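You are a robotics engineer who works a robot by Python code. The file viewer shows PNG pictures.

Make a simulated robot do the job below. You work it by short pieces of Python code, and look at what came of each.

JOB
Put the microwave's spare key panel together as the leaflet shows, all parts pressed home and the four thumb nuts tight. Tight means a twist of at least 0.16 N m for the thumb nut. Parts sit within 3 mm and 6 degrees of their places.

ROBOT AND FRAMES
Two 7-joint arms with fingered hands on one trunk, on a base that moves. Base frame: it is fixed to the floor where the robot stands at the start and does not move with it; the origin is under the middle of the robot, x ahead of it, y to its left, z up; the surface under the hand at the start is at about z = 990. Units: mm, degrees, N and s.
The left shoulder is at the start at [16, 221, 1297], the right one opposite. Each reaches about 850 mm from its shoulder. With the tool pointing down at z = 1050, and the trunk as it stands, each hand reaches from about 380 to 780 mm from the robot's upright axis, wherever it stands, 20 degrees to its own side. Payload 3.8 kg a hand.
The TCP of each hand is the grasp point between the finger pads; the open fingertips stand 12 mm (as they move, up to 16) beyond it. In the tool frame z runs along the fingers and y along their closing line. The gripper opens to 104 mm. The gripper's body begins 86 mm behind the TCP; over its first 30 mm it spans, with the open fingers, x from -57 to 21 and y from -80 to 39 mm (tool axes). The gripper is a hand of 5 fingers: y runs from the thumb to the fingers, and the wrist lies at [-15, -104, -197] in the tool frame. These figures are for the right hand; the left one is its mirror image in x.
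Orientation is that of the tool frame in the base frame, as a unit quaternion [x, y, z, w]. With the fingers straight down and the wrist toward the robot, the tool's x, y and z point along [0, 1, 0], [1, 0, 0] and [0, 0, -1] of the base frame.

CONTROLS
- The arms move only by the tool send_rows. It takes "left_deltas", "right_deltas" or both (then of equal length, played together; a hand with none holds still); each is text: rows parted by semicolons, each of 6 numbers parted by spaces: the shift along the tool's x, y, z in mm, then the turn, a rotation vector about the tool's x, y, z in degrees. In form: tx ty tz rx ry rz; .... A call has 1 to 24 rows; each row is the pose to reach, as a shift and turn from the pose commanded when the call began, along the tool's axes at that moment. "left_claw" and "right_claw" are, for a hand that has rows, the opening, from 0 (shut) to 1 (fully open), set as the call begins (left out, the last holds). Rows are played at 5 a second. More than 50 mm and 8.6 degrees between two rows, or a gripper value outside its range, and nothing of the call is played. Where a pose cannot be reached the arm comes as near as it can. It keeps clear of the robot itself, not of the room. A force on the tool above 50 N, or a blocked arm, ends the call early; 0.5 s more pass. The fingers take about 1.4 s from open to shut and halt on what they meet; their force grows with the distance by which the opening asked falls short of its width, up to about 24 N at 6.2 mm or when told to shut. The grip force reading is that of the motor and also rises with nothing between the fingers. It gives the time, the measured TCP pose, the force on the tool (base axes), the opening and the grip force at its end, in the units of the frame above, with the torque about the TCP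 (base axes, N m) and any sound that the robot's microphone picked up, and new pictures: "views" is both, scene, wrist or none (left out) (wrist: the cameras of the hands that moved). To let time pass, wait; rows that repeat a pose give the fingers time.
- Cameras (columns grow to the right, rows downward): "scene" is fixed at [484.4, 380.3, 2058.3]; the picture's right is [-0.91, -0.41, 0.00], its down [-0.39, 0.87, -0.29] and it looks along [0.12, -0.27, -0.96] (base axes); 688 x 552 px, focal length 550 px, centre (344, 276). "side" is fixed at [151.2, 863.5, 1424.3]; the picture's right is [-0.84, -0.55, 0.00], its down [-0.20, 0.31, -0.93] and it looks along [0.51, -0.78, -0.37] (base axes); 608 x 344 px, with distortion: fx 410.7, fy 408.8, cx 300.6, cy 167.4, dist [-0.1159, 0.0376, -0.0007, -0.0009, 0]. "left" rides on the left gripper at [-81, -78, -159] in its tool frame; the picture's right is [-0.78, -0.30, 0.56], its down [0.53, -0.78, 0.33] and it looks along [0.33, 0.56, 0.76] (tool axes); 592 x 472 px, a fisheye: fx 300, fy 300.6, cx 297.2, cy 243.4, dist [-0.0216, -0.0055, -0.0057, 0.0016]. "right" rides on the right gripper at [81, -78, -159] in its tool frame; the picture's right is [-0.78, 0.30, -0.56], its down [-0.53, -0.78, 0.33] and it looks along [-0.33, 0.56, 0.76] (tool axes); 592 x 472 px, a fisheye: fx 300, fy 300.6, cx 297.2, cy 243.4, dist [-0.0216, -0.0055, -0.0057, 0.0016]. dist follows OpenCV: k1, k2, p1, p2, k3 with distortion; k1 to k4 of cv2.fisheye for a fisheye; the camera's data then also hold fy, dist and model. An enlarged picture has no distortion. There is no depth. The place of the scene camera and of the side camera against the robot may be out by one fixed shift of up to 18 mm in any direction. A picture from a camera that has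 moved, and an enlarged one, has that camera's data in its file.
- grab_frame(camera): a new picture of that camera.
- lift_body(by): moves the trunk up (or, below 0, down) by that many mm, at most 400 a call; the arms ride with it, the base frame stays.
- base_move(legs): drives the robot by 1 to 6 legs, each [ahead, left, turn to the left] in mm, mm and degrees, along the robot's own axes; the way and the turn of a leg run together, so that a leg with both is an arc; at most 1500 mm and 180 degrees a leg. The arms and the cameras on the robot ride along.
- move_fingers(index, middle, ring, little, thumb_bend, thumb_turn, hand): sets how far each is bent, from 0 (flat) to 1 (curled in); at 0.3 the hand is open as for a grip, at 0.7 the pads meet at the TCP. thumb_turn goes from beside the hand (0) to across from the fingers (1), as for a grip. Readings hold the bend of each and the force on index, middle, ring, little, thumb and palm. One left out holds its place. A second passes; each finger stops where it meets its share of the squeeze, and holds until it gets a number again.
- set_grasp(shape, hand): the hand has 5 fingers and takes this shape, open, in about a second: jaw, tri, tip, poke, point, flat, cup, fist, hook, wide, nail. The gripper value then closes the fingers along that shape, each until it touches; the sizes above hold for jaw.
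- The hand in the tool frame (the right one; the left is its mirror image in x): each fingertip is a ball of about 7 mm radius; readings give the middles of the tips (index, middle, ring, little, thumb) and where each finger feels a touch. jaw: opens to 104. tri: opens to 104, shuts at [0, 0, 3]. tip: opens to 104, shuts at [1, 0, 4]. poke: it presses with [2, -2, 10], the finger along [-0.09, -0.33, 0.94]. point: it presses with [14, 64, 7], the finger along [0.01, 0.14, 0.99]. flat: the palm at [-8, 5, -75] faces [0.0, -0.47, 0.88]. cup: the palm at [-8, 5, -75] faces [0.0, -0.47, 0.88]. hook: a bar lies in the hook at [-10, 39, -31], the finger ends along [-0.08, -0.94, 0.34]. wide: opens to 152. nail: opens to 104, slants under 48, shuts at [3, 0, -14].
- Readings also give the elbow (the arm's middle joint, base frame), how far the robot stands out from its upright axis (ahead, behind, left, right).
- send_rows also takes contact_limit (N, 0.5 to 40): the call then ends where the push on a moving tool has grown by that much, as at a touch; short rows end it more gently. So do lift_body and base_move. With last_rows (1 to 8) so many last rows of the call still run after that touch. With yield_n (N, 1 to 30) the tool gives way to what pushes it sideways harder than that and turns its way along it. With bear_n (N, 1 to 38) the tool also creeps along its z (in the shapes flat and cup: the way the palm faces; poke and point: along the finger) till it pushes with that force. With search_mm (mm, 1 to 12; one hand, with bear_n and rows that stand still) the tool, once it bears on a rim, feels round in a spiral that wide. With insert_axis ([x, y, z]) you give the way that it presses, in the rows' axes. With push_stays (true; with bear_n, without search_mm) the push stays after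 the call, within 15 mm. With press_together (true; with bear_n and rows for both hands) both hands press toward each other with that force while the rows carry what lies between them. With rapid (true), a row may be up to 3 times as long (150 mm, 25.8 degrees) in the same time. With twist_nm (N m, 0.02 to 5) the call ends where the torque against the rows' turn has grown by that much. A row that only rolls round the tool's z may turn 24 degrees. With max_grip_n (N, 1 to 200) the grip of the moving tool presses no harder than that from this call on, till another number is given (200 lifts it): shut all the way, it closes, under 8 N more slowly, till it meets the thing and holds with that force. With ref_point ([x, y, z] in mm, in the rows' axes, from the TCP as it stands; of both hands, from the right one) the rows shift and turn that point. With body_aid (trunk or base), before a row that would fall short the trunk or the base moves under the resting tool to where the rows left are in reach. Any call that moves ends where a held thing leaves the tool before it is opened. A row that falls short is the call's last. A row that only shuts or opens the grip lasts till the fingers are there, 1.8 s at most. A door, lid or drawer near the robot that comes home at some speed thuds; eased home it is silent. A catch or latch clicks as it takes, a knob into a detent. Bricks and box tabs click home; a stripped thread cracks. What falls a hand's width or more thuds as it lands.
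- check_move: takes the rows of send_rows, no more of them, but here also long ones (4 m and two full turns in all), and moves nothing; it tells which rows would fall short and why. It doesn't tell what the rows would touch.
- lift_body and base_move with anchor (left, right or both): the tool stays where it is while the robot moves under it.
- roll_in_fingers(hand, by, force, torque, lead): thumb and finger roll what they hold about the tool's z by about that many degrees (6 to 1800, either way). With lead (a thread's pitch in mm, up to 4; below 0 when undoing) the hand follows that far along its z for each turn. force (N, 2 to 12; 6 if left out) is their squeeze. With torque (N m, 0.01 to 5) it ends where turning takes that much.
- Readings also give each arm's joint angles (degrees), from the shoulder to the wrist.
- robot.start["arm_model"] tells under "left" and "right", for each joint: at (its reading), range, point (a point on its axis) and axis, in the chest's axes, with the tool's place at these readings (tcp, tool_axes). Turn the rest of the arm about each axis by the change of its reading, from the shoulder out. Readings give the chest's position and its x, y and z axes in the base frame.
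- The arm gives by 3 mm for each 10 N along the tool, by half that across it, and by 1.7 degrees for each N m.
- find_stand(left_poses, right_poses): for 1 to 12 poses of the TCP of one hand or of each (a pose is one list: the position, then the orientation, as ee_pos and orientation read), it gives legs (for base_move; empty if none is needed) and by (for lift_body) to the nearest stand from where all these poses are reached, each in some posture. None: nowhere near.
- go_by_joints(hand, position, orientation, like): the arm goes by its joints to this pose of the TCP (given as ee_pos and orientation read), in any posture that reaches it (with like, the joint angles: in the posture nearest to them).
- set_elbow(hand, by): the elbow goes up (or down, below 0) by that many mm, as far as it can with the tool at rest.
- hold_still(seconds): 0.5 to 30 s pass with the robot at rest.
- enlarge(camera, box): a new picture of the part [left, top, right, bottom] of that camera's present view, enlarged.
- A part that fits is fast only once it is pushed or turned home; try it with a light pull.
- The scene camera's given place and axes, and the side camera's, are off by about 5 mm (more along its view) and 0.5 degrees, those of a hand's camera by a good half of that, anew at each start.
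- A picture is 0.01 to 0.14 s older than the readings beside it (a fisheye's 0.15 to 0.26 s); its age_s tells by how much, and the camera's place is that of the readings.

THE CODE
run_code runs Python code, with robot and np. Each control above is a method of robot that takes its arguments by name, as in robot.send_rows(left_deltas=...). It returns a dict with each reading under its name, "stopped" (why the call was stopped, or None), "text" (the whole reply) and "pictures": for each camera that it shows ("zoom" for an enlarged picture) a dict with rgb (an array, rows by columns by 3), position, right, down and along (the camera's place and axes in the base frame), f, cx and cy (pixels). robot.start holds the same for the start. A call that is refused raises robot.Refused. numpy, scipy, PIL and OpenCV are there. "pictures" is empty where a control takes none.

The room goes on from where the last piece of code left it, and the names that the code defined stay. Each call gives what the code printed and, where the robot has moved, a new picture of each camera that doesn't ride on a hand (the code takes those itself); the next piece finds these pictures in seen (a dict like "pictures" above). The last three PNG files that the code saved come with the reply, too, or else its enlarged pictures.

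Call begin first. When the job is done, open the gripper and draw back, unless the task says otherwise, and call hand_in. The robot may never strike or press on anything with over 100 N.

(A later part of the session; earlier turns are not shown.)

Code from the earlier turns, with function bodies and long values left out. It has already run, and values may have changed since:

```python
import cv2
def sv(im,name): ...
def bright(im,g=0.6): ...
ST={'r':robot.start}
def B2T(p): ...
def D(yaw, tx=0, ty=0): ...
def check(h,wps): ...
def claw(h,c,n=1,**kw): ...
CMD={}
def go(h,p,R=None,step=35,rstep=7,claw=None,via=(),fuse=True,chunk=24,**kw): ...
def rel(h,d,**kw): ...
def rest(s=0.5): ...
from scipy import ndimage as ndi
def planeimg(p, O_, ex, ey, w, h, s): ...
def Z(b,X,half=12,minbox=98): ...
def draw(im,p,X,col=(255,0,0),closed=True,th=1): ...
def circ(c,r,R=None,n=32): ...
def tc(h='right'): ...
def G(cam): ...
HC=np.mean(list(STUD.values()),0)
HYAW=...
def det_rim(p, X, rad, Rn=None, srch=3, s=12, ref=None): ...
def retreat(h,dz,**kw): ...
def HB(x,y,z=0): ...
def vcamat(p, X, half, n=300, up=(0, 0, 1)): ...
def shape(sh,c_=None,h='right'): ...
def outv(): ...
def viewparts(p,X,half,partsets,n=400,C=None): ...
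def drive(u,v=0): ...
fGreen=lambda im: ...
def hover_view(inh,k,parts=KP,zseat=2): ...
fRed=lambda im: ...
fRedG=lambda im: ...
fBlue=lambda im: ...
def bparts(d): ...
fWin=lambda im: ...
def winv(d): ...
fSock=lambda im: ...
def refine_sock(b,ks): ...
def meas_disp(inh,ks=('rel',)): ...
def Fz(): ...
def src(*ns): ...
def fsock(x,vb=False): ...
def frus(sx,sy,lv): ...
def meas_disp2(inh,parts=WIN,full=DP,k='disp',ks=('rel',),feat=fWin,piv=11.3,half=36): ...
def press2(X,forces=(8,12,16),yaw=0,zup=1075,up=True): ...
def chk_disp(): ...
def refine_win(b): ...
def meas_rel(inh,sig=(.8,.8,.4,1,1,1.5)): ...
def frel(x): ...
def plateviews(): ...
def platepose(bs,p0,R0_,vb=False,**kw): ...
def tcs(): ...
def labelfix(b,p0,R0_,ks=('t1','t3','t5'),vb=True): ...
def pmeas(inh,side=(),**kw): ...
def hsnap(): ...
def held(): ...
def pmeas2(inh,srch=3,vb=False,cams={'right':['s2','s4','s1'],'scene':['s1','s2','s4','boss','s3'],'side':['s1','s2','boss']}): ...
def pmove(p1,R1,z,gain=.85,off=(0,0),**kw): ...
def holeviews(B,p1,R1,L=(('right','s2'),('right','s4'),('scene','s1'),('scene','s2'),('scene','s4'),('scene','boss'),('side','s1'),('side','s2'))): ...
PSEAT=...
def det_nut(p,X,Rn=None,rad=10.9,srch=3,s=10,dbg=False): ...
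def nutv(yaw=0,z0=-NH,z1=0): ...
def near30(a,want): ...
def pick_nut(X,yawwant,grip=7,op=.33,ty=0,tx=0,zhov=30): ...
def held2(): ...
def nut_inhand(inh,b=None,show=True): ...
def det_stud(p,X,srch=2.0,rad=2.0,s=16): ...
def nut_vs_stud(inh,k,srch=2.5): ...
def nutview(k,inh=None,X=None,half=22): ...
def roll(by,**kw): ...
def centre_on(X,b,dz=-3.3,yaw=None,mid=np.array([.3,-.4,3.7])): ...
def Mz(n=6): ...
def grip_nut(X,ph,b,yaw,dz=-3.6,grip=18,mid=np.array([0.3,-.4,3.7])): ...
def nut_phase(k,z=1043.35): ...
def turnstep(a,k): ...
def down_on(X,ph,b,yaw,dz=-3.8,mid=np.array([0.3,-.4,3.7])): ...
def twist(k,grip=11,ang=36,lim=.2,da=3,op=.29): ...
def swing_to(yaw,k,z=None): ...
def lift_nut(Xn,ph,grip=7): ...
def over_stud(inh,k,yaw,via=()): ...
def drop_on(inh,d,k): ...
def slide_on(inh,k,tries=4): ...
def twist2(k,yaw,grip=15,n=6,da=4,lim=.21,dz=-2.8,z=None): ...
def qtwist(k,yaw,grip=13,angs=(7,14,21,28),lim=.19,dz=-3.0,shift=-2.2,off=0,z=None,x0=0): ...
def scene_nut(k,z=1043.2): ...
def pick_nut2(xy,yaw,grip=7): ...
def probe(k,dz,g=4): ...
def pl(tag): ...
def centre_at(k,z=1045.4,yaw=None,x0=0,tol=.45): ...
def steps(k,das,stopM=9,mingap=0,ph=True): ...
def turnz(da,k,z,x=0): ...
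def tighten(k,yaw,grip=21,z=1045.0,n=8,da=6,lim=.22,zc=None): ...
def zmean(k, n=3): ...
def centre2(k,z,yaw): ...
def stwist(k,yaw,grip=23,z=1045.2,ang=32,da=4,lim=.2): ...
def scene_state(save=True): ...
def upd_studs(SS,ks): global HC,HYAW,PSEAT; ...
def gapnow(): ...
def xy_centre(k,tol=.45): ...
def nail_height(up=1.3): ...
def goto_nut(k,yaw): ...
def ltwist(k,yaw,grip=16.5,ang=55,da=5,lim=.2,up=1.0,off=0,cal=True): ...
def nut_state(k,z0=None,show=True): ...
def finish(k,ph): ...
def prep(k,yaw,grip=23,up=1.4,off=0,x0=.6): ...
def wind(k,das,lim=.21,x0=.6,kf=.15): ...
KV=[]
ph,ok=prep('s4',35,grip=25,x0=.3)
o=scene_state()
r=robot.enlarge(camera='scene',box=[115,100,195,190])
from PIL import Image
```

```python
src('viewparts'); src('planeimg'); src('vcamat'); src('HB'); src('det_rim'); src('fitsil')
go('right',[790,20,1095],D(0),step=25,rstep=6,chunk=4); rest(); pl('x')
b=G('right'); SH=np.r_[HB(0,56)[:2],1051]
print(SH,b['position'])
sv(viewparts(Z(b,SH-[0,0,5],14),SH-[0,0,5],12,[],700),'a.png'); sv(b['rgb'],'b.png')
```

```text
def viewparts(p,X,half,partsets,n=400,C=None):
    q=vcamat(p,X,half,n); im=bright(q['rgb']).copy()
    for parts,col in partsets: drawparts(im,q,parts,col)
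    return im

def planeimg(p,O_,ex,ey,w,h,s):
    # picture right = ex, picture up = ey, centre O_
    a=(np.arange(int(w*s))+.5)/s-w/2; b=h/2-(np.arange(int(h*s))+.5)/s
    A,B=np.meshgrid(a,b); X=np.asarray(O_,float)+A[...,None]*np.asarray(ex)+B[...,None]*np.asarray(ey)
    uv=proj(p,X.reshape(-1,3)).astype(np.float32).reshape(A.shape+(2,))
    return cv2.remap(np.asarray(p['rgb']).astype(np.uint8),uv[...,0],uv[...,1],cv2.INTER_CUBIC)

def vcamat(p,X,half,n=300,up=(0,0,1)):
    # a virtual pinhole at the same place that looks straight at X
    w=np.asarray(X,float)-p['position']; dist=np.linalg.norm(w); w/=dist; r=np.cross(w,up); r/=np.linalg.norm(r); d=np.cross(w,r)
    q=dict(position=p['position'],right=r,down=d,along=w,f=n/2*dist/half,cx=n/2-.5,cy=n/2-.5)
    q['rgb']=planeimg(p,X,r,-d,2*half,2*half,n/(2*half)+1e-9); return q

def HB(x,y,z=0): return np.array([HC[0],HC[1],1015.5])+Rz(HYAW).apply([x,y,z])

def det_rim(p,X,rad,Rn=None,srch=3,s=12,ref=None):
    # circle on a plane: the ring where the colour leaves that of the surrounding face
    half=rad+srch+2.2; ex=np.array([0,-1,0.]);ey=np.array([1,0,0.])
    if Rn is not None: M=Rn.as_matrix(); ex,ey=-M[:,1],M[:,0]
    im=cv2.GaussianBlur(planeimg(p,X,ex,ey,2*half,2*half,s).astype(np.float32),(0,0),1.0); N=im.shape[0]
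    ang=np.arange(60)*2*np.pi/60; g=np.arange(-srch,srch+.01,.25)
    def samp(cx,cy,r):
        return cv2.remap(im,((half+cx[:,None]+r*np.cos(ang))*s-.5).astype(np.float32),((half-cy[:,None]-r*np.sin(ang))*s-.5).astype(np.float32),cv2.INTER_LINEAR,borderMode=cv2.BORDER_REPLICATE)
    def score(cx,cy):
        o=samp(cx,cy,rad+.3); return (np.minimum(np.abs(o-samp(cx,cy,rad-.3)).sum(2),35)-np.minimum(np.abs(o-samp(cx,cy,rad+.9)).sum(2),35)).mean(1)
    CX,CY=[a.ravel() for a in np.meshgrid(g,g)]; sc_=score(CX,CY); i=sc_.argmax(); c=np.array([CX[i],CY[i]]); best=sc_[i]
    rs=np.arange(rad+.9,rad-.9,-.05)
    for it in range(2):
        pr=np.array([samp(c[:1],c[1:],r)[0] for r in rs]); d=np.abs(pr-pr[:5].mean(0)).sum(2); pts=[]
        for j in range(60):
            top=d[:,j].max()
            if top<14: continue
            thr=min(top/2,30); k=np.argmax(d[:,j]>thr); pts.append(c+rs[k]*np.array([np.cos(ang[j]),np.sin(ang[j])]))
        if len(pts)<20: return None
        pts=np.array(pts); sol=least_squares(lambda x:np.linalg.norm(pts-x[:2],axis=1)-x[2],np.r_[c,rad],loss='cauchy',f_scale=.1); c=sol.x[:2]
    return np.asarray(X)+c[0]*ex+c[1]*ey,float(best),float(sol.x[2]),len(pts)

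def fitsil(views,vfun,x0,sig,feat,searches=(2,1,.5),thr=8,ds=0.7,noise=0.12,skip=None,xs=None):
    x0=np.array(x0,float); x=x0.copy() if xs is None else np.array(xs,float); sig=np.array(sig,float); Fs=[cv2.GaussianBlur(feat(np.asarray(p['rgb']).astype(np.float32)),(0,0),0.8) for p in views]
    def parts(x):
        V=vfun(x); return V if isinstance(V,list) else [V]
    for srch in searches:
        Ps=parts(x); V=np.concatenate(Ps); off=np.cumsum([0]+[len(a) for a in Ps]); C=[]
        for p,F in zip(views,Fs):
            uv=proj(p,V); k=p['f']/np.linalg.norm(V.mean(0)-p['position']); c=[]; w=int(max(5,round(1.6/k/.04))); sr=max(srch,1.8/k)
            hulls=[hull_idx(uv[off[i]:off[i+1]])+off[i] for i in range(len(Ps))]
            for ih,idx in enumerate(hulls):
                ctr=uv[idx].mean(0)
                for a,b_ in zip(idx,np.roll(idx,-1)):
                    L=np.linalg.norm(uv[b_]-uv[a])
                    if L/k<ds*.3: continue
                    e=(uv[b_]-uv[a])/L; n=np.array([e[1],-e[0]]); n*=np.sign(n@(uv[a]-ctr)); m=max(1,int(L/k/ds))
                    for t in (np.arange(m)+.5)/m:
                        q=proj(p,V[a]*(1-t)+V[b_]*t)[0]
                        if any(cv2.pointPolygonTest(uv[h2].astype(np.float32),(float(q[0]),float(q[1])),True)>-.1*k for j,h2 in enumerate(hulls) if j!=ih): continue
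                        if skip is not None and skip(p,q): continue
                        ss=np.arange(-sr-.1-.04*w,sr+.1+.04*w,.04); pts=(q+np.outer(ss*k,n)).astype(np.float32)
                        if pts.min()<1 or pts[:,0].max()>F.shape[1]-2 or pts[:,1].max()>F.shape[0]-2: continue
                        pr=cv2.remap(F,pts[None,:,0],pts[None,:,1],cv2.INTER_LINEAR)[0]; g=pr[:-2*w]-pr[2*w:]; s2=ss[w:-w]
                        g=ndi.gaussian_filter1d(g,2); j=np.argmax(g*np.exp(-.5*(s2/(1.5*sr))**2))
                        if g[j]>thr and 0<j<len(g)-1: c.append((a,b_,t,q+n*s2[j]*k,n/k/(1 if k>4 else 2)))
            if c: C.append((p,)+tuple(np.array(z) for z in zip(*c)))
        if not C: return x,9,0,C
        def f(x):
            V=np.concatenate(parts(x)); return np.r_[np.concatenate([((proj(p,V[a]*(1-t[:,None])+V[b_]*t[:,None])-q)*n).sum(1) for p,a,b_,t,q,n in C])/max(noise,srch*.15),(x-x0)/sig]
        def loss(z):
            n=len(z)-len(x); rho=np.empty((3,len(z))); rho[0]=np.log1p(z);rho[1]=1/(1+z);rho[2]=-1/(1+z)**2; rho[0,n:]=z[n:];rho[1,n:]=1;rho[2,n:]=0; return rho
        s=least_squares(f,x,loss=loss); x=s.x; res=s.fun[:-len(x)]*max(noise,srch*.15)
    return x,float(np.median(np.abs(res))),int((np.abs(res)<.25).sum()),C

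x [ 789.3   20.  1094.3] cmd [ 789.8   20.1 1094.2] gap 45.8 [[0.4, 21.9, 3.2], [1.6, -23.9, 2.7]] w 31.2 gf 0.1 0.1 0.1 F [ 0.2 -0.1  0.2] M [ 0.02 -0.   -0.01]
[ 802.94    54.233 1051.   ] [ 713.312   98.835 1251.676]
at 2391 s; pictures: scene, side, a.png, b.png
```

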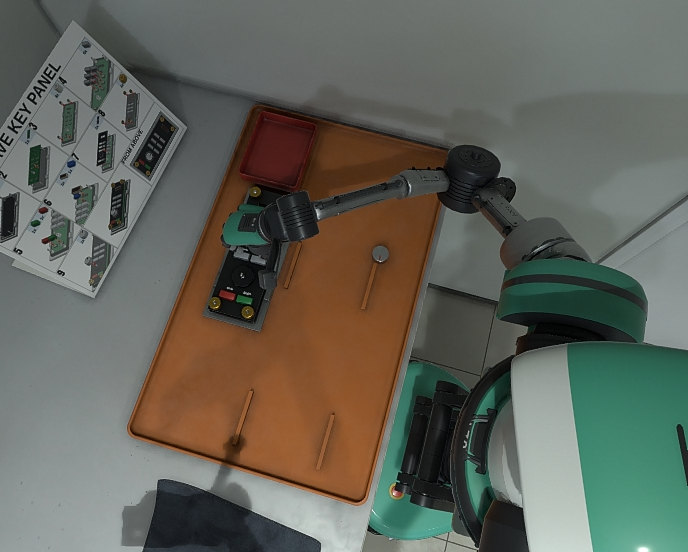

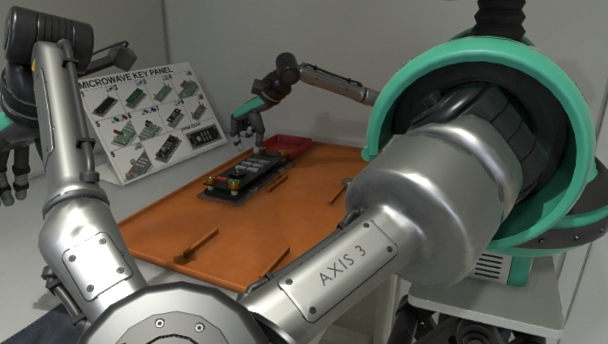

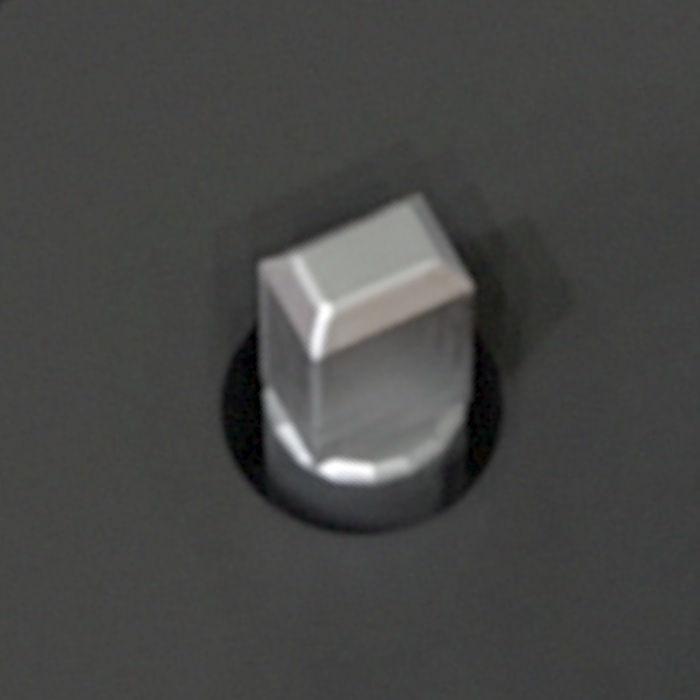

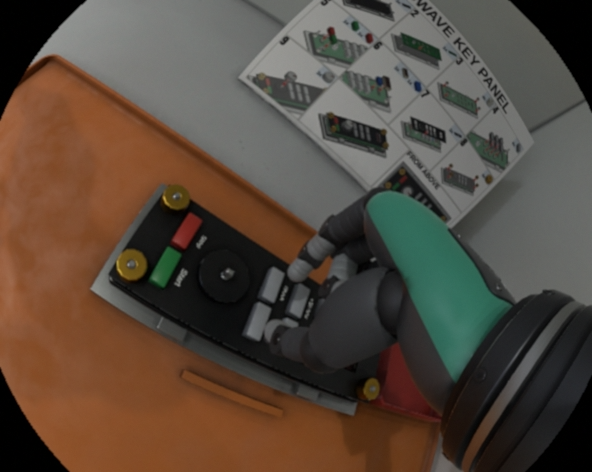

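```python
p=Z(b,SH-[0,0,5],14); SV1=p
im=bright(planeimg(p,SH,[0,-1,0],[1,0,0],20,20,40)).copy()
for i in range(0,800,40):
    cv2.line(im,(i,0),(i,8),(255,255,0)); cv2.line(im,(0,i),(8,i),(255,255,0))
cv2.line(im,(400,0),(400,800),(255,0,0)); cv2.line(im,(0,400),(800,400),(255,0,0))
sv(im,'a.png')
r=robot.enlarge(camera='right',box=[240,45,340,125]); sv(bright(r['pictures']['zoom']['rgb']),'b.png')
r=robot.enlarge(camera='scene',box=[60,210,130,295]); sv(bright(r['pictures']['zoom']['rgb']),'c.png')
```

```text
at 2391 s; pictures: a.png, b.png, c.png
```

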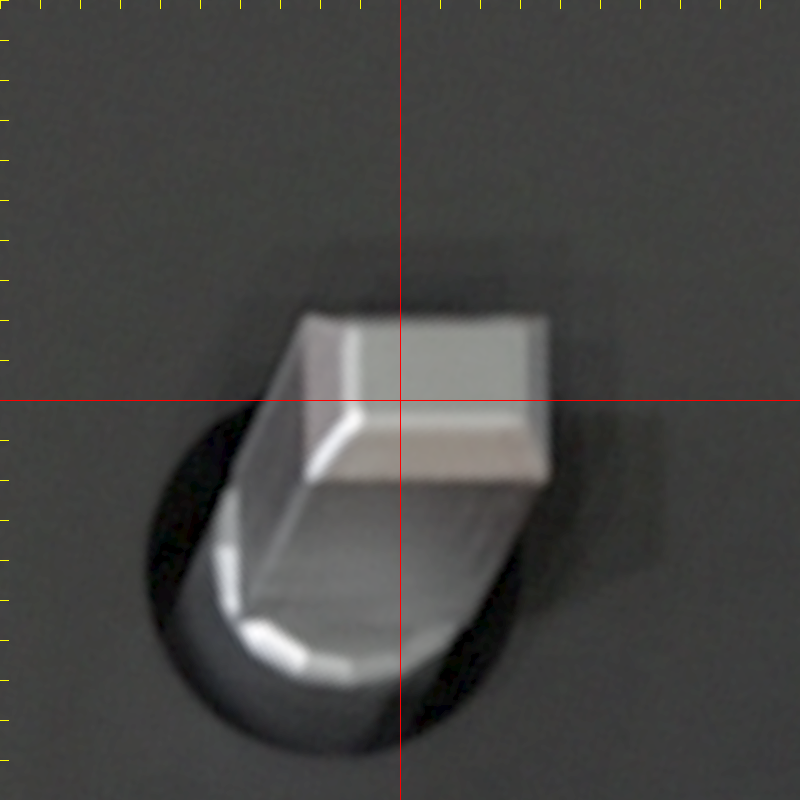

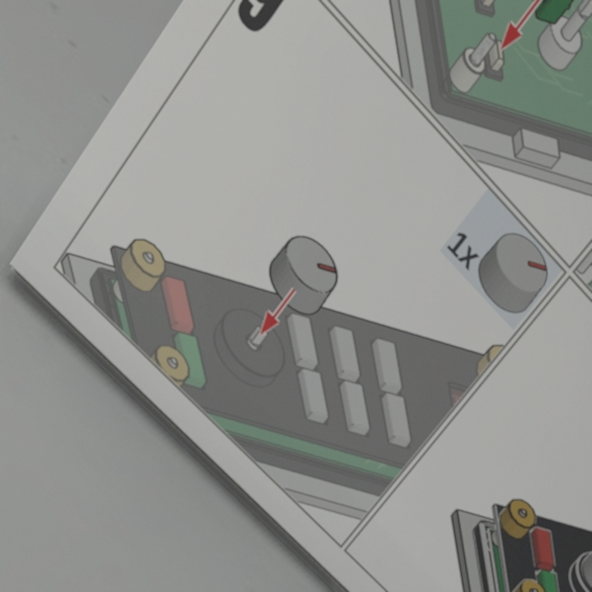

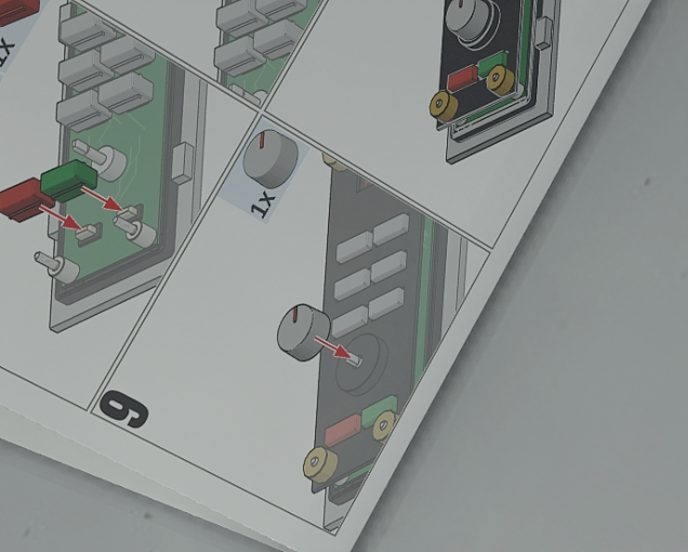

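```python
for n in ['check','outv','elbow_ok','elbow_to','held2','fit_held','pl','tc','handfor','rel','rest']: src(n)
print(R_last if 'R_last' in globals() else '')
sc=G('scene'); K0=np.array([558,-76,1013.3])
sv(bright(planeimg(Z(sc,K0,45),K0,[0,-1,0],[1,0,0],80,80,9)),'a.png')
print(type(KV),len(KV))
sv(viewparts(KV[0],K0-[0,0,8],32,[],700),'b.png')
```

```text
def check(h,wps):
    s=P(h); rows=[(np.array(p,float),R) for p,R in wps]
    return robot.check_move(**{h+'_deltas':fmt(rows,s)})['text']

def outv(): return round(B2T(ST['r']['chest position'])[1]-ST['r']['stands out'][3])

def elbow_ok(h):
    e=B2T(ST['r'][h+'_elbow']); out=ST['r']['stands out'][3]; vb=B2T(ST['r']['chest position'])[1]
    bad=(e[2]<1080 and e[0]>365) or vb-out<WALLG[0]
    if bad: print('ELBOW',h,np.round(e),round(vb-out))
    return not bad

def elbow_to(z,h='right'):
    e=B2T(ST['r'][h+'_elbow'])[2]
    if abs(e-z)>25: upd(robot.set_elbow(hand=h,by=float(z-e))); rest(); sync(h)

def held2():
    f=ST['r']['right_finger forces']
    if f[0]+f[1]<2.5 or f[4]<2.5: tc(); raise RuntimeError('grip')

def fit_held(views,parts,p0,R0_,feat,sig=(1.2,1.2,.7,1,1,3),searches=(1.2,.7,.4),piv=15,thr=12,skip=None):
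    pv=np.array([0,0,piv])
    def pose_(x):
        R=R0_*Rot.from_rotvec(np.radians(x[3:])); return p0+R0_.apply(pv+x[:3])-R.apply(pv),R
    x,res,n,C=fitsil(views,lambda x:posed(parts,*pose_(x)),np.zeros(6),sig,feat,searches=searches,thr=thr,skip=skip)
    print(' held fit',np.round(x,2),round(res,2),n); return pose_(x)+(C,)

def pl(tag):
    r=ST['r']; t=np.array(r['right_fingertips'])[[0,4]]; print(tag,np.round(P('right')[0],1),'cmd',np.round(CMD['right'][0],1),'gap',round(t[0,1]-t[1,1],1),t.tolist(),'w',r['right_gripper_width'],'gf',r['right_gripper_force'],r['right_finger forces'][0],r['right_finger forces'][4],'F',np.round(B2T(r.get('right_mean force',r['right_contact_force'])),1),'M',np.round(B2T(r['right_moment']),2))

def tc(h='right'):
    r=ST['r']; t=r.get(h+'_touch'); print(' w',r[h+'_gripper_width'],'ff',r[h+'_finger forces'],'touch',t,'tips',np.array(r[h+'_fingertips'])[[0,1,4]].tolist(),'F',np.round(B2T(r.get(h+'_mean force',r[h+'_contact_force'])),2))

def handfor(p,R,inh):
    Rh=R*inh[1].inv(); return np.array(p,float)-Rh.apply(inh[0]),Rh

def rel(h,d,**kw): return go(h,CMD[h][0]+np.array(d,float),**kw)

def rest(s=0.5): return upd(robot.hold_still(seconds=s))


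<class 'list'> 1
at 2391 s; pictures: a.png, b.png
```

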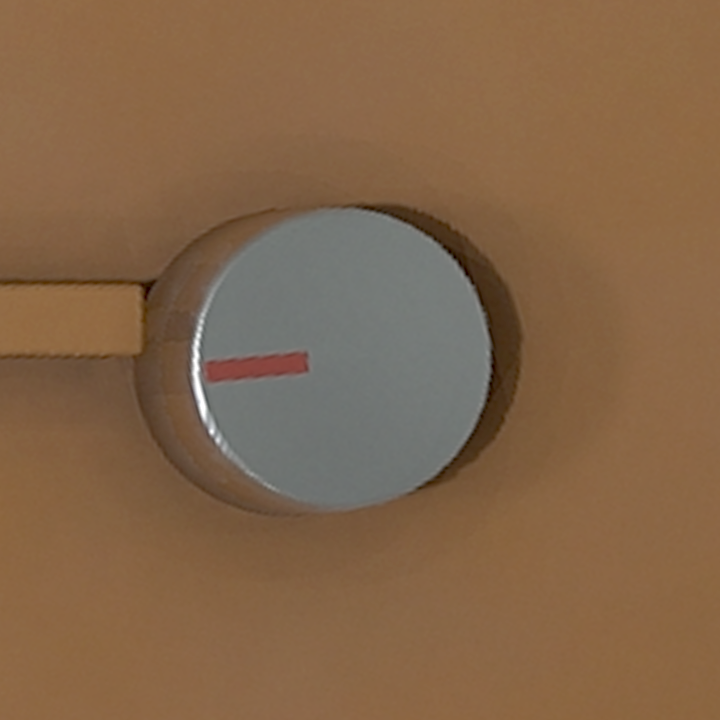

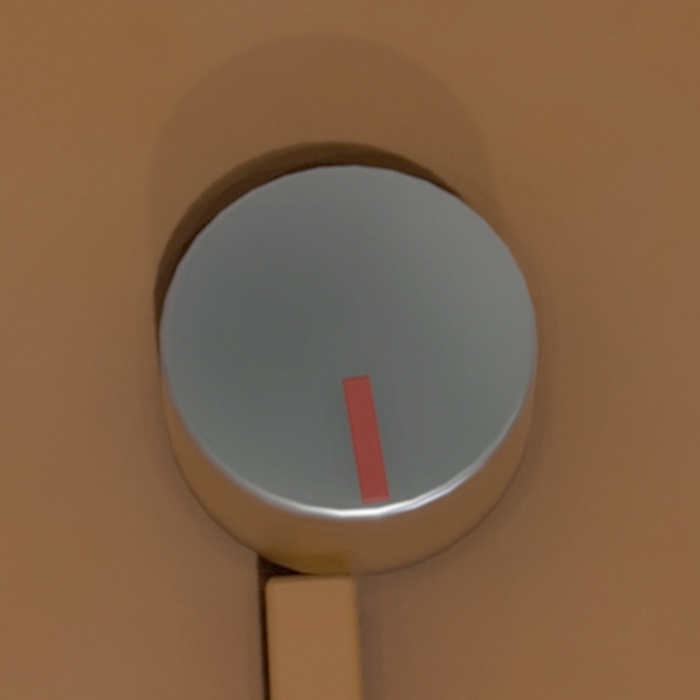

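```python
go('right',[790,0,1110],D(0),step=25); shape('tri',.62)
drive(-130); pl('drv'); print(outv(),np.round(B2T(ST['r']['right_elbow'])))
print(check('right',[([558,-76,1080],D(-45)),([558,-76,1010],D(-45)),([558,-76,1050],D(-45)),([640,-60,1050],D(42)),([640,-60,1010],D(42)),([640,-60,1050],D(42)),([640,-60,1050],D(-60)),([640,-60,1010],D(-60))]))
```

```text
base [  53.   243.  1303.9] [45.6, 249.2, 8.0]
drv [ 614.4   -1.3 1110.3] cmd [ 614.4   -1.3 1110.3] gap 79.2 [[8.5, 39.6, 4.4], [0.7, -39.6, 3.2]] w 64.0 gf 0.0 0.1 0.0 F [ 0.1 -0.1 -0. ] M [-0.02 -0.02 -0.01]
-277 [ 259. -200. 1194.]
every row is in reach
right fingertips at the last pose, as now bent (base frame): [[673.0, 3.0, 1006.0], [659.0, -8.0, 1006.0], [617.0, 20.0, 1065.0], [608.0, 14.0, 1072.0], [617.0, 61.0, 1007.0]]
at 2396 s; pictures: scene, side
```

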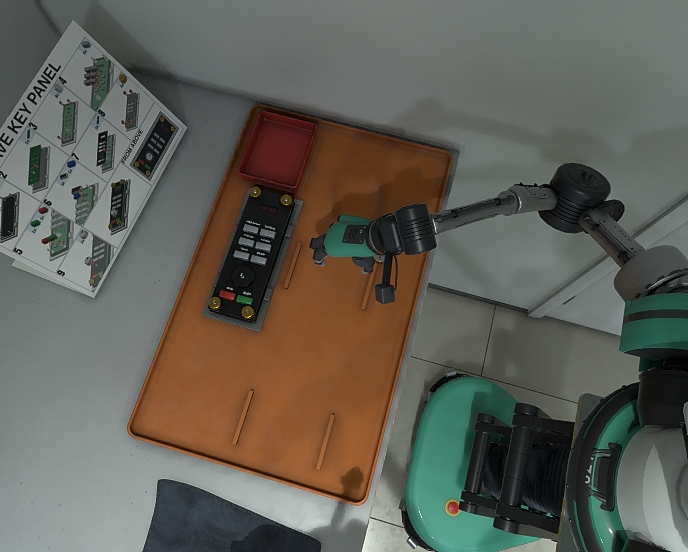

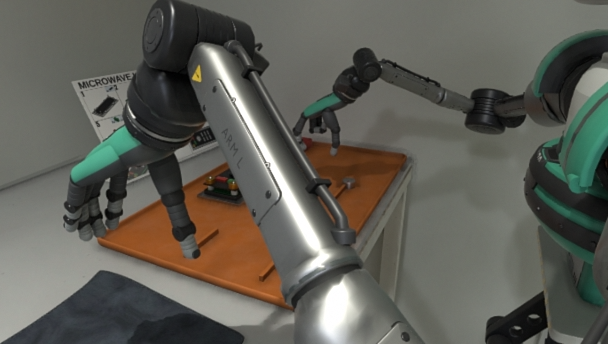

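```python
go('right',[558,-76,1055],D(-45),step=20,rstep=6,chunk=4,claw=.52); rest(); pl('hov'); print(outv(),np.round(B2T(ST['r']['right_elbow'])))
b=G('right'); sc=G('scene'); sd=G('side')
K0=np.array([558,-74.5,1013.3])
pk=Z(b,K0-[0,0,8],28); ps=Z(sc,K0-[0,0,8],28); pd=Z(sd,K0-[0,0,8],28)
sv(np.hstack([viewparts(q,K0-[0,0,8],27,[],500) for q in (pk,ps,pd)]),'a.png'); sv(b['rgb'],'b.png')
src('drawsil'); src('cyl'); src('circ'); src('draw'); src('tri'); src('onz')
```

```text
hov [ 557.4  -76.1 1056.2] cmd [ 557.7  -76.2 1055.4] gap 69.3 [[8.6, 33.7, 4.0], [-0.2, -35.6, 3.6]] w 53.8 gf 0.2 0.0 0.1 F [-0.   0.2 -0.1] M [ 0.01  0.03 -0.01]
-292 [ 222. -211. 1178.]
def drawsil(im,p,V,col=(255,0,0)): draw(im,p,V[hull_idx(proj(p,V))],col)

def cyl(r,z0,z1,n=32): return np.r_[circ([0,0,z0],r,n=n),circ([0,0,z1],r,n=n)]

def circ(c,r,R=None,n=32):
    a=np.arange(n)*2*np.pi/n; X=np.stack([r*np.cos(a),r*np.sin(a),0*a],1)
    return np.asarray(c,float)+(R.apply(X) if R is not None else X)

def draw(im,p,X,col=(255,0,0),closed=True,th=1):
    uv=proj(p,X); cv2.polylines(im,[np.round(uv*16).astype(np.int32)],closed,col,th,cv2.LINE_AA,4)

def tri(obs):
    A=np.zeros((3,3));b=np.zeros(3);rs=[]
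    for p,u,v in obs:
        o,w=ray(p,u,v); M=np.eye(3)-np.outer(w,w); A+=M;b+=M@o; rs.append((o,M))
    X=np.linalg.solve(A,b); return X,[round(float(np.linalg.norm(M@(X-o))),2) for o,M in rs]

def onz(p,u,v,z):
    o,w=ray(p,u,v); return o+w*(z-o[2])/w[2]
at 2400 s; pictures: scene, side, a.png, b.png
```

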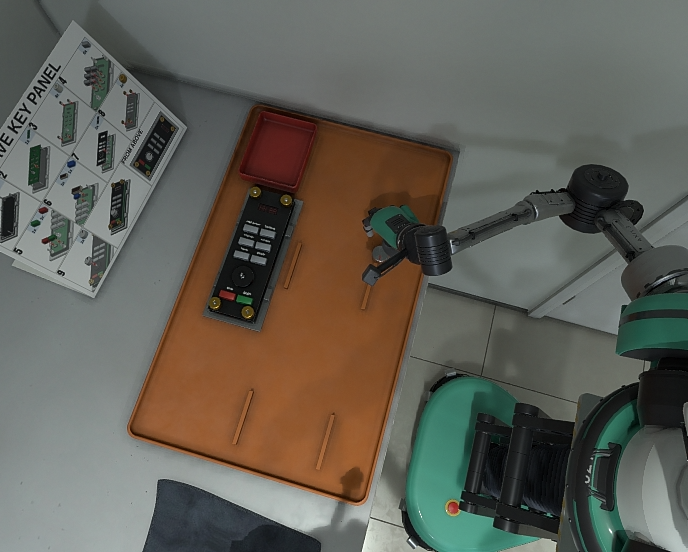

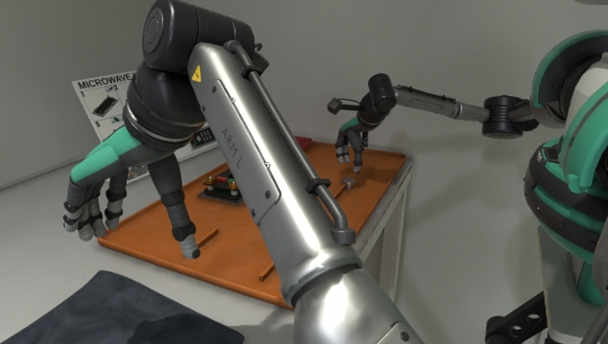

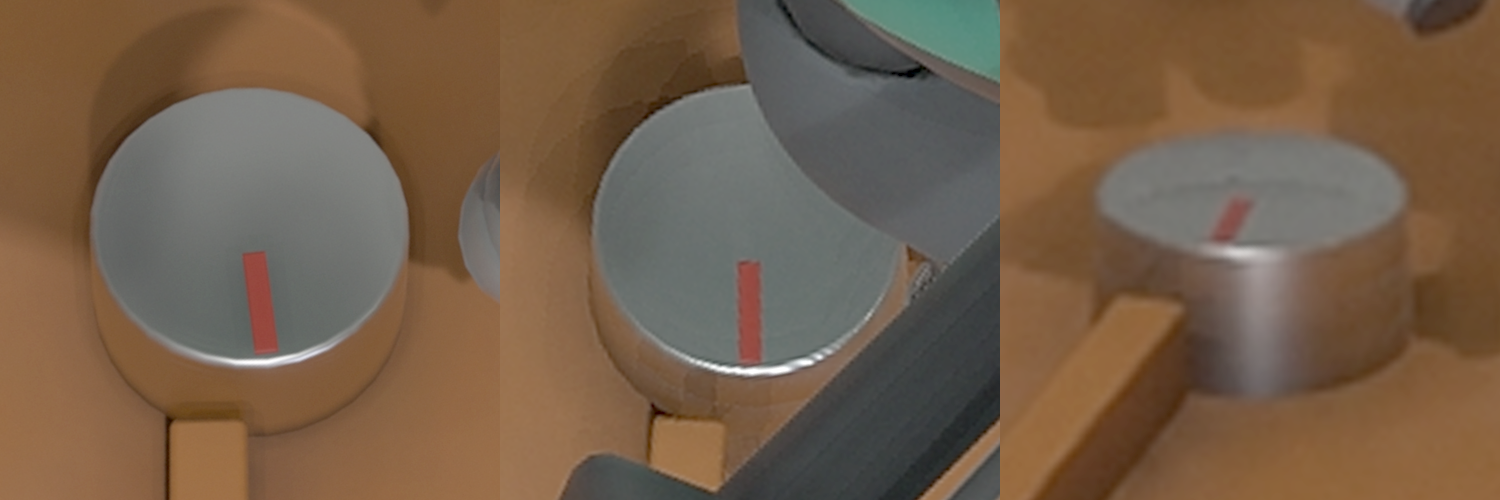

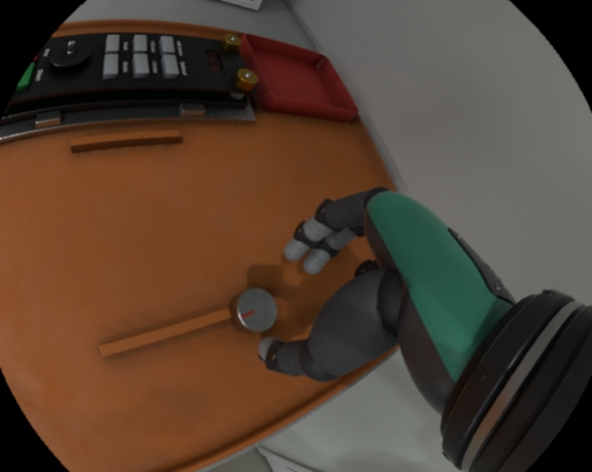

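```python
KR,KH=17.0,16.0
def det_knob(p,X,Rn=None,srch=4,s=16):
    # top circle by the grey/orange or grey/dark edge, and the red mark
    ex=np.array([0,-1,0.]);ey=np.array([1,0,0.])
    if Rn is not None: M=Rn.as_matrix(); ex,ey=-M[:,1],M[:,0]
    half=KR+srch+3; im=planeimg(p,X,ex,ey,2*half,2*half,s).astype(np.float32)
    R_,G_,B_=im[...,0],im[...,1],im[...,2]
    f=(R_-G_)-1.6*(G_-B_)   # red: high, orange: low
    m=(f>0.22*R_)&(R_>50)
    yy,xx=np.mgrid[:im.shape[0],:im.shape[1]]; a=(xx+.5)/s-half; bb=half-(yy+.5)/s
    m&=(a**2+bb**2<(KR+srch)**2)
    lab,n=ndi.label(m); sz=ndi.sum(m,lab,range(1,n+1)); mm=lab==(np.argmax(sz)+1)
    pts=np.c_[a[mm],bb[mm]]; c=pts.mean(0); w,v=np.linalg.eigh(np.cov(pts.T)); d=v[:,1]*np.sign(v[:,1]@c)
    L,W=np.sqrt(12*w[1]),np.sqrt(12*w[0])
    return np.asarray(X)+c[0]*ex+c[1]*ey, d[0]*ex+d[1]*ey, L, W
for z in (1012.3,1013.3,1014.3):
    o=[]
    for q in (pk,ps,KV[0]):
        c,d,L,W=det_knob(q,np.r_[K0[:2],z]); o.append((np.round(c,2),round(np.degrees(np.arctan2(d[1],d[0])),1),round(L,2),round(W,2)))
    print(z,o)
grey=lambda im:np.abs(im[...,2]-im[...,0]*.55)+0*im[...,0]
for q in (pk,KV[0]):
    for z in (1012.3,1013.3):
        d=det_rim(q,np.r_[K0[:2],z],17,srch=3); print(z,np.round(d[0],2),np.round(d[1:],2))
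ims=[]
d=det_rim(pk,np.r_[K0[:2],1012.3],17,srch=3); top=d[0]
for q in (pk,ps,pd):
    v=vcamat(q,K0-[0,0,8],27,500); im=bright(v['rgb']).copy(); draw(im,v,circ(top,17)); draw(im,v,circ(top-[0,0,16],17),(0,255,0)); ims.append(im)
sv(np.hstack(ims),'a.png')
```

```text
1012.3 [(array([ 557.09,  -64.77, 1012.3 ]), np.float64(95.7), np.float64(11.75), np.float64(2.58)), (array([ 557.21,  -64.77, 1012.3 ]), np.float64(95.7), np.float64(11.78), np.float64(2.54)), (array([ 557.21,  -65.16, 1012.3 ]), np.float64(95.8), np.float64(11.71), np.float64(2.61))]
1013.3 [(array([ 557.1 ,  -64.28, 1013.3 ]), np.float64(95.7), np.float64(11.69), np.float64(2.57)), (array([ 557.18,  -64.41, 1013.3 ]), np.float64(95.7), np.float64(11.78), np.float64(2.54)), (array([ 557.24,  -64.84, 1013.3 ]), np.float64(95.7), np.float64(11.66), np.float64(2.6))]
1014.3 [(array([ 557.11,  -63.79, 1014.3 ]), np.float64(95.7), np.float64(11.64), np.float64(2.56)), (array([ 557.15,  -64.04, 1014.3 ]), np.float64(95.8), np.float64(11.76), np.float64(2.54)), (array([ 557.26,  -64.52, 1014.3 ]), np.float64(95.8), np.float64(11.6), np.float64(2.58))]
1012.3 [ 558.05  -73.98 1012.3 ] [23.32 16.73 60.  ]
1013.3 [ 558.05  -73.45 1013.3 ] [16.53 16.64 60.  ]
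1012.3 [ 558.23  -74.57 1012.3 ] [21.5  16.75 60.  ]
1013.3 [ 558.26  -74.21 1013.3 ] [16.18 16.66 60.  ]
at 2400 s; pictures: a.png
```

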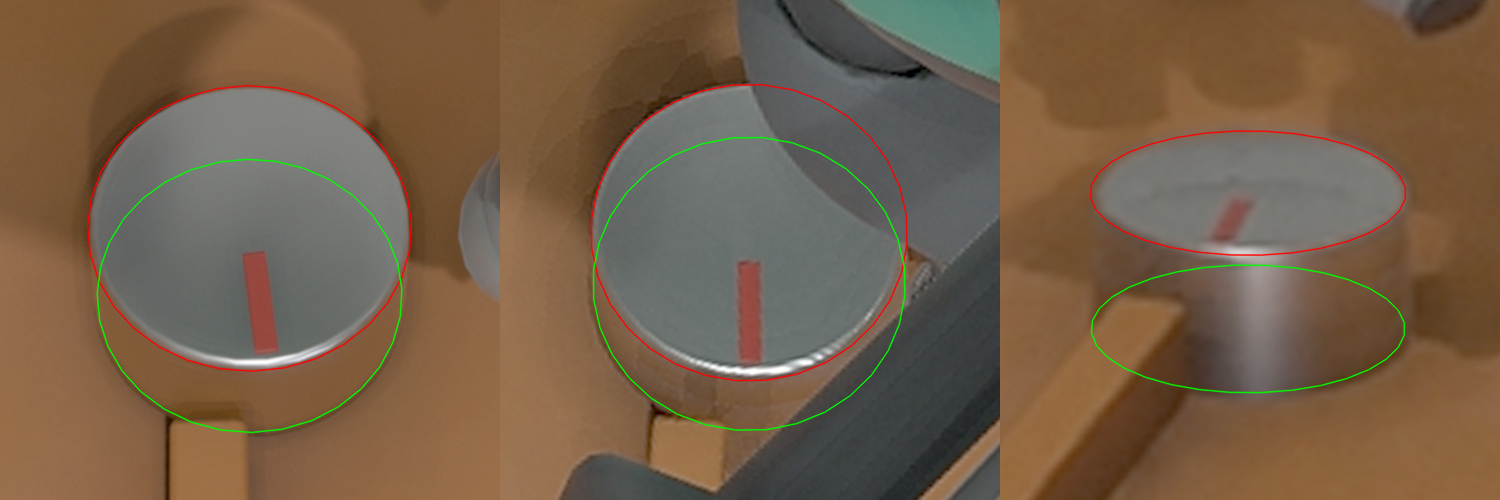

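```python
KP=np.array([558.1,-74.1,1012.3])
claw('right',.44,2)
go('right',[KP[0],KP[1],1028],D(-45),step=10,contact_limit=2.5); rest()
b=G('right'); d=det_rim(Z(b,KP-[0,0,8],28),KP,16.75,srch=3); print(np.round(d[0],2),np.round(d[1:],2)); pl('pre'); tc()
corr=CMD['right'][0]-b['hp'][0]; print(corr)
r=go('right',np.r_[(d[0]+corr)[:2],1011.0+corr[2]],D(-45),step=3,contact_limit=2,fuse=False); rest(); pl('down'); print(r['stopped']); tc()
b=G('right'); sv(viewparts(Z(b,KP-[0,0,8],45),KP-[0,0,8],42,[],600),'a.png'); sv(viewparts(Z(G('side'),KP-[0,0,4],45),KP-[0,0,4],42,[],600),'b.png')
```

```text
[ 557.8   -74.92 1012.3 ] [22.81 16.78 60.  ]
pre [ 558.   -75.2 1028.8] cmd [ 558.1  -74.4 1028.2] gap 59.9 [[9.6, 29.6, 3.9], [0.0, -30.3, 2.6]] w 46.7 gf 0.1 0.0 0.0 F [-0.2 -0.   0.1] M [-0.   -0.01 -0.04]
 w 46.7 ff [0.0, 0.0, 0.0, 0.0, 0.0, 0.1] touch None tips [[9.6, 29.6, 3.9], [-9.0, 30.5, 3.6], [0.0, -30.3, 2.6]] F [-0.16 -0.04  0.12]
[ 0.105  0.678 -0.37 ]
down [ 558.6  -73.5 1009.8] cmd [ 557.9  -74.2 1010.6] gap 59.9 [[9.6, 29.6, 3.9], [0.0, -30.3, 2.6]] w 46.7 gf 0.0 0.0 0.0 F [-0.4  0.3 -0.3] M [ 0.02  0.02 -0.02]
None
 w 46.7 ff [0.0, 0.0, 0.1, 0.1, 0.0, 0.1] touch None tips [[9.6, 29.6, 3.9], [-9.0, 30.5, 3.6], [0.0, -30.3, 2.6]] F [-0.43  0.27 -0.26]
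at 2405 s; pictures: scene, side, a.png, b.png
```

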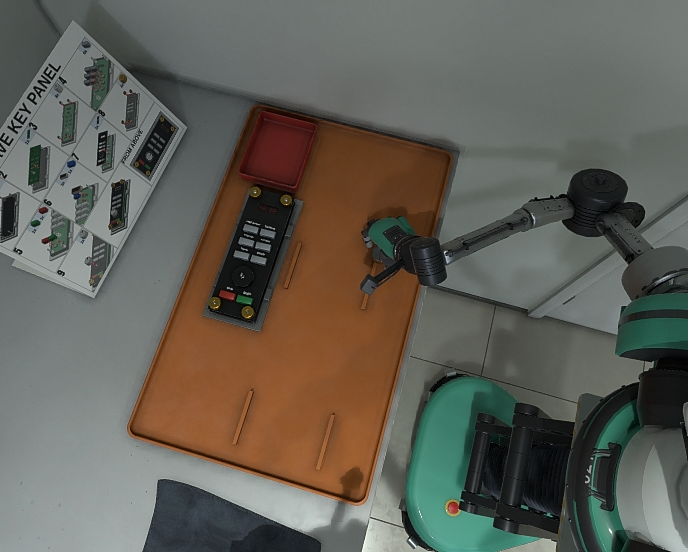

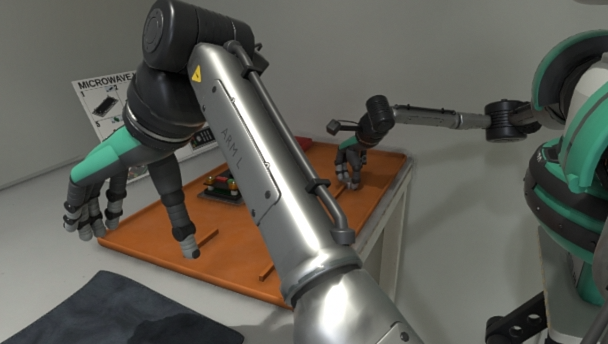

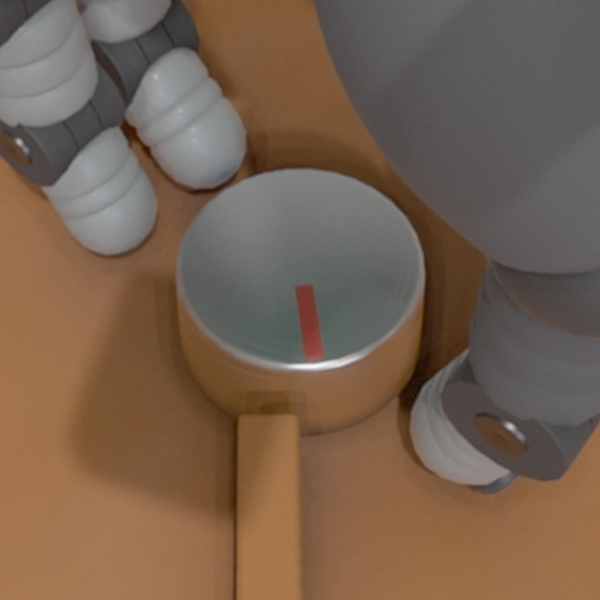

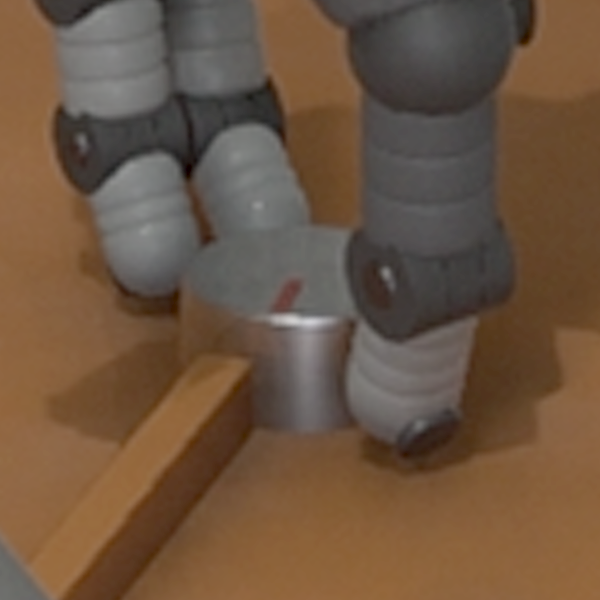

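```python
claw('right',0,6,max_grip_n=8); rest(); pl('grip'); tc(); held2()
rel('right',[0,0,4],step=2,fuse=False); rest(); pl('l4'); held2()
rel('right',[0,0,26],step=6,fuse=False); rest(); pl('l30'); held2()
b=G('right'); X=KP+[0,0,30]
sv(np.hstack([viewparts(Z(b,X-[0,0,8],45),X-[0,0,8],42,[],600),viewparts(Z(G('side'),X-[0,0,4],45),X-[0,0,4],42,[],600)]),'a.png')
```

```text
grip [ 558.6  -73.5 1009.8] cmd [ 557.9  -74.2 1010.6] gap 41.6 [[8.9, 20.9, 3.7], [0.2, -20.7, 2.7]] w 28.9 gf 7.9 3.4 6.4 F [ 0.2 -0.4  0.3] M [-0.02 -0.03  0.01]
 w 28.9 ff [3.4, 3.0, 0.1, 0.0, 6.4, 0.1] touch [[7.1, 15.5, 3.4], [-6.6, 17.2, 3.0], None, None, [-0.3, -15.7, 3.3]] tips [[8.9, 20.9, 3.7], [-8.4, 21.1, 2.3], [0.2, -20.7, 2.7]] F [ 0.2  -0.38  0.29]
l4 [ 556.7  -74.8 1014. ] cmd [ 557.9  -74.2 1014.6] gap 41.6 [[8.9, 20.9, 3.7], [0.2, -20.7, 2.7]] w 28.9 gf 7.8 3.3 6.4 F [ 0.1  0.2 -0. ] M [0. 0. 0.]
l30 [ 558.5  -74.8 1039.7] cmd [ 557.9  -74.2 1040.6] gap 41.6 [[8.9, 20.9, 3.7], [0.2, -20.7, 2.7]] w 28.9 gf 7.9 3.4 6.4 F [ 0.1  0.2 -0.1] M [0.03 0.01 0.01]
at 2410 s; pictures: scene, side, a.png
```

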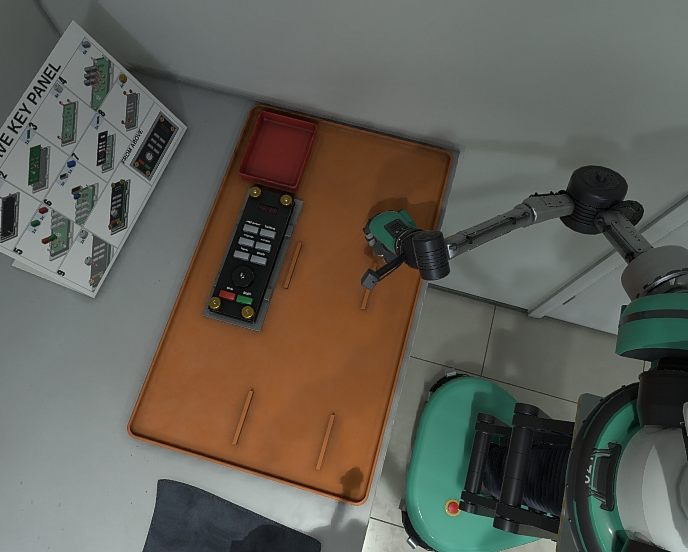

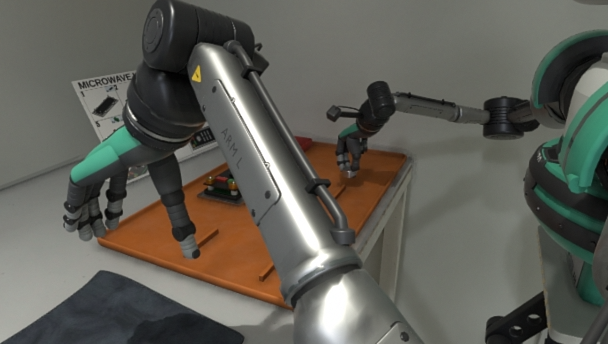

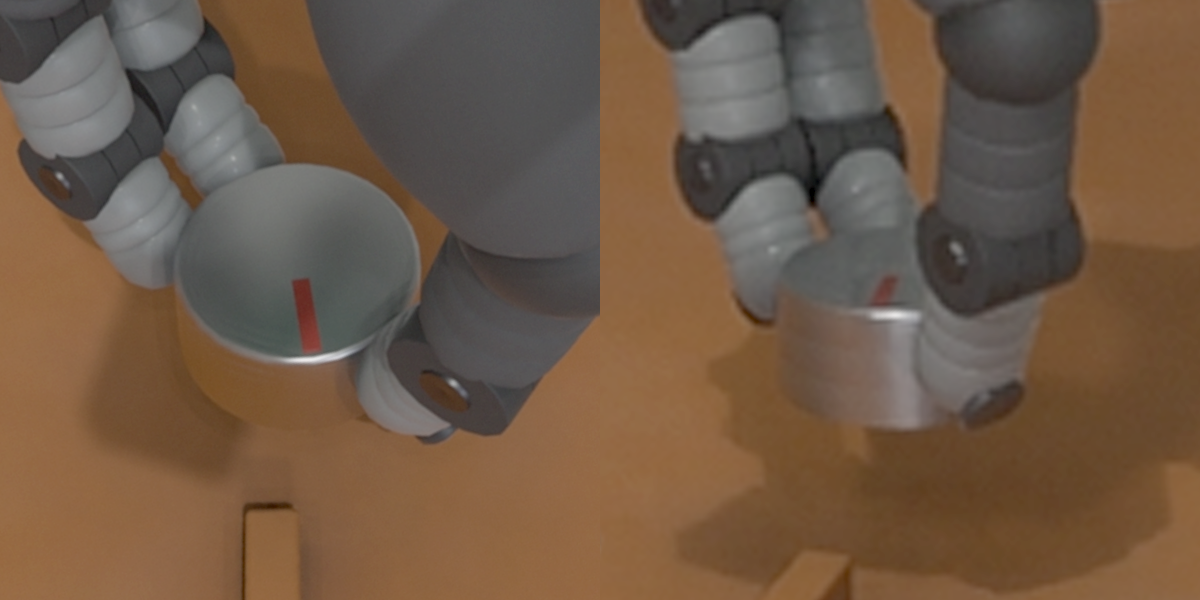

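```python
r=go('right',[630,-20,1036],D(0),step=15,rstep=6,chunk=3); held2()
r=go('right',[630,-20,1025],D(50),step=15,rstep=6,chunk=3); held2(); rest(); pl('over'); print(outv(),np.round(B2T(ST['r']['right_elbow'])))
r=go('right',[630,-20,1015],D(50),step=4,fuse=False); r=rel('right',[0,0,-8],step=1,contact_limit=1.5,fuse=False); print(r['stopped']); rest(); pl('set'); tc()
```

```text
over [ 629.9  -20.2 1024.1] cmd [ 629.9  -20.  1025.1] gap 41.8 [[8.9, 20.9, 3.7], [1.2, -20.9, 2.8]] w 28.2 gf 8.0 3.3 6.3 F [-0.2  0.  -0.3] M [-0.   -0.01 -0.02]
-268 [ 257. -195. 1186.]
STOPPED: stopped in row 8 (right hand): the force on the tool changed by as much as was asked; the commanded pose now lies on the row's line, as far along as the tool got
stopped in row 8 (right hand): the force on the tool changed by as much as was asked; the commanded pose now lies on the row's line, as far along as the tool got
set [ 628.5  -20.2 1009.6] cmd [ 629.   -20.1 1009.6] gap 41.7 [[8.9, 20.9, 3.7], [0.4, -20.8, 2.8]] w 28.2 gf 8.1 3.6 6.2 F [ 0.8 -0.3  1.3] M [-0.03 -0.01 -0.01]
 w 28.2 ff [3.6, 3.6, 0.1, 0.0, 6.2, 0.0] touch [[6.4, 16.2, 4.3], [-5.7, 17.3, 2.7], None, None, [0.3, -15.8, 4.1]] tips [[8.9, 20.9, 3.7], [-8.4, 21.1, 2.3], [0.4, -20.8, 2.8]] F [ 0.78 -0.25  1.35]
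at 2421 s; pictures: scene, side
```

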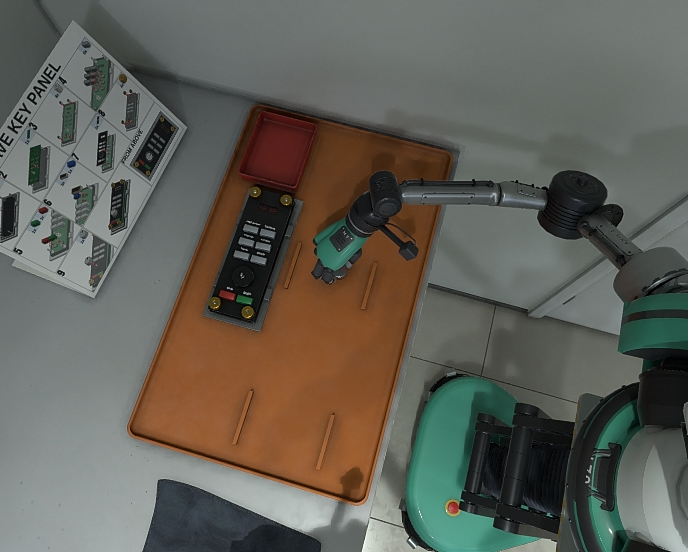

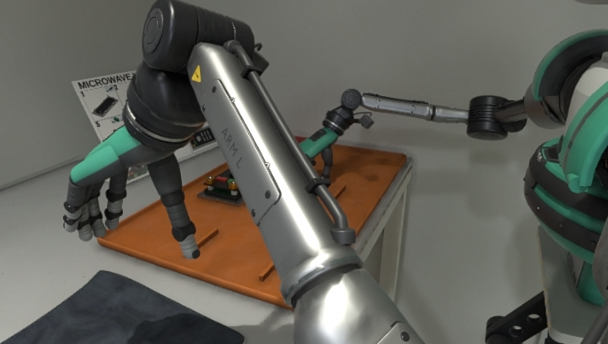

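```python
claw('right',.44,4); retreat('right',28)
go('right',[630,-20,1036],D(-62),step=15,rstep=6,chunk=3); rest(); pl('hov'); print(outv(),np.round(B2T(ST['r']['right_elbow'])))
KP=np.array([629.,-20,1012.3]); b=G('right'); q=Z(b,KP-[0,0,8],28); d=det_rim(q,KP,16.75,srch=3); print(np.round(d[0],2),np.round(d[1:],2))
c,dd,L,W=det_knob(q,d[0]); print(np.round(c-d[0],2),np.degrees(np.arctan2(dd[1],dd[0])),L,W)
sv(viewparts(Z(b,KP-[0,0,8],45),KP-[0,0,8],42,[],600),'a.png')
```

```text
hov [ 629.9  -21.1 1035.5] cmd [ 630.   -20.1 1035.9] gap 61.1 [[8.5, 29.8, 3.6], [0.0, -31.3, 3.7]] w 45.0 gf 0.0 0.1 0.0 F [0.2 0.3 0.1] M [-0.01  0.02  0.  ]
-198 [ 306. -117. 1155.]
[ 630.15  -18.47 1012.3 ] [24.32 16.7  60.  ]
[-9.54 -2.54  0.  ] -169.01348365107395 10.743829712827347 1.9803701948955146
at 2433 s; pictures: scene, side, a.png
```

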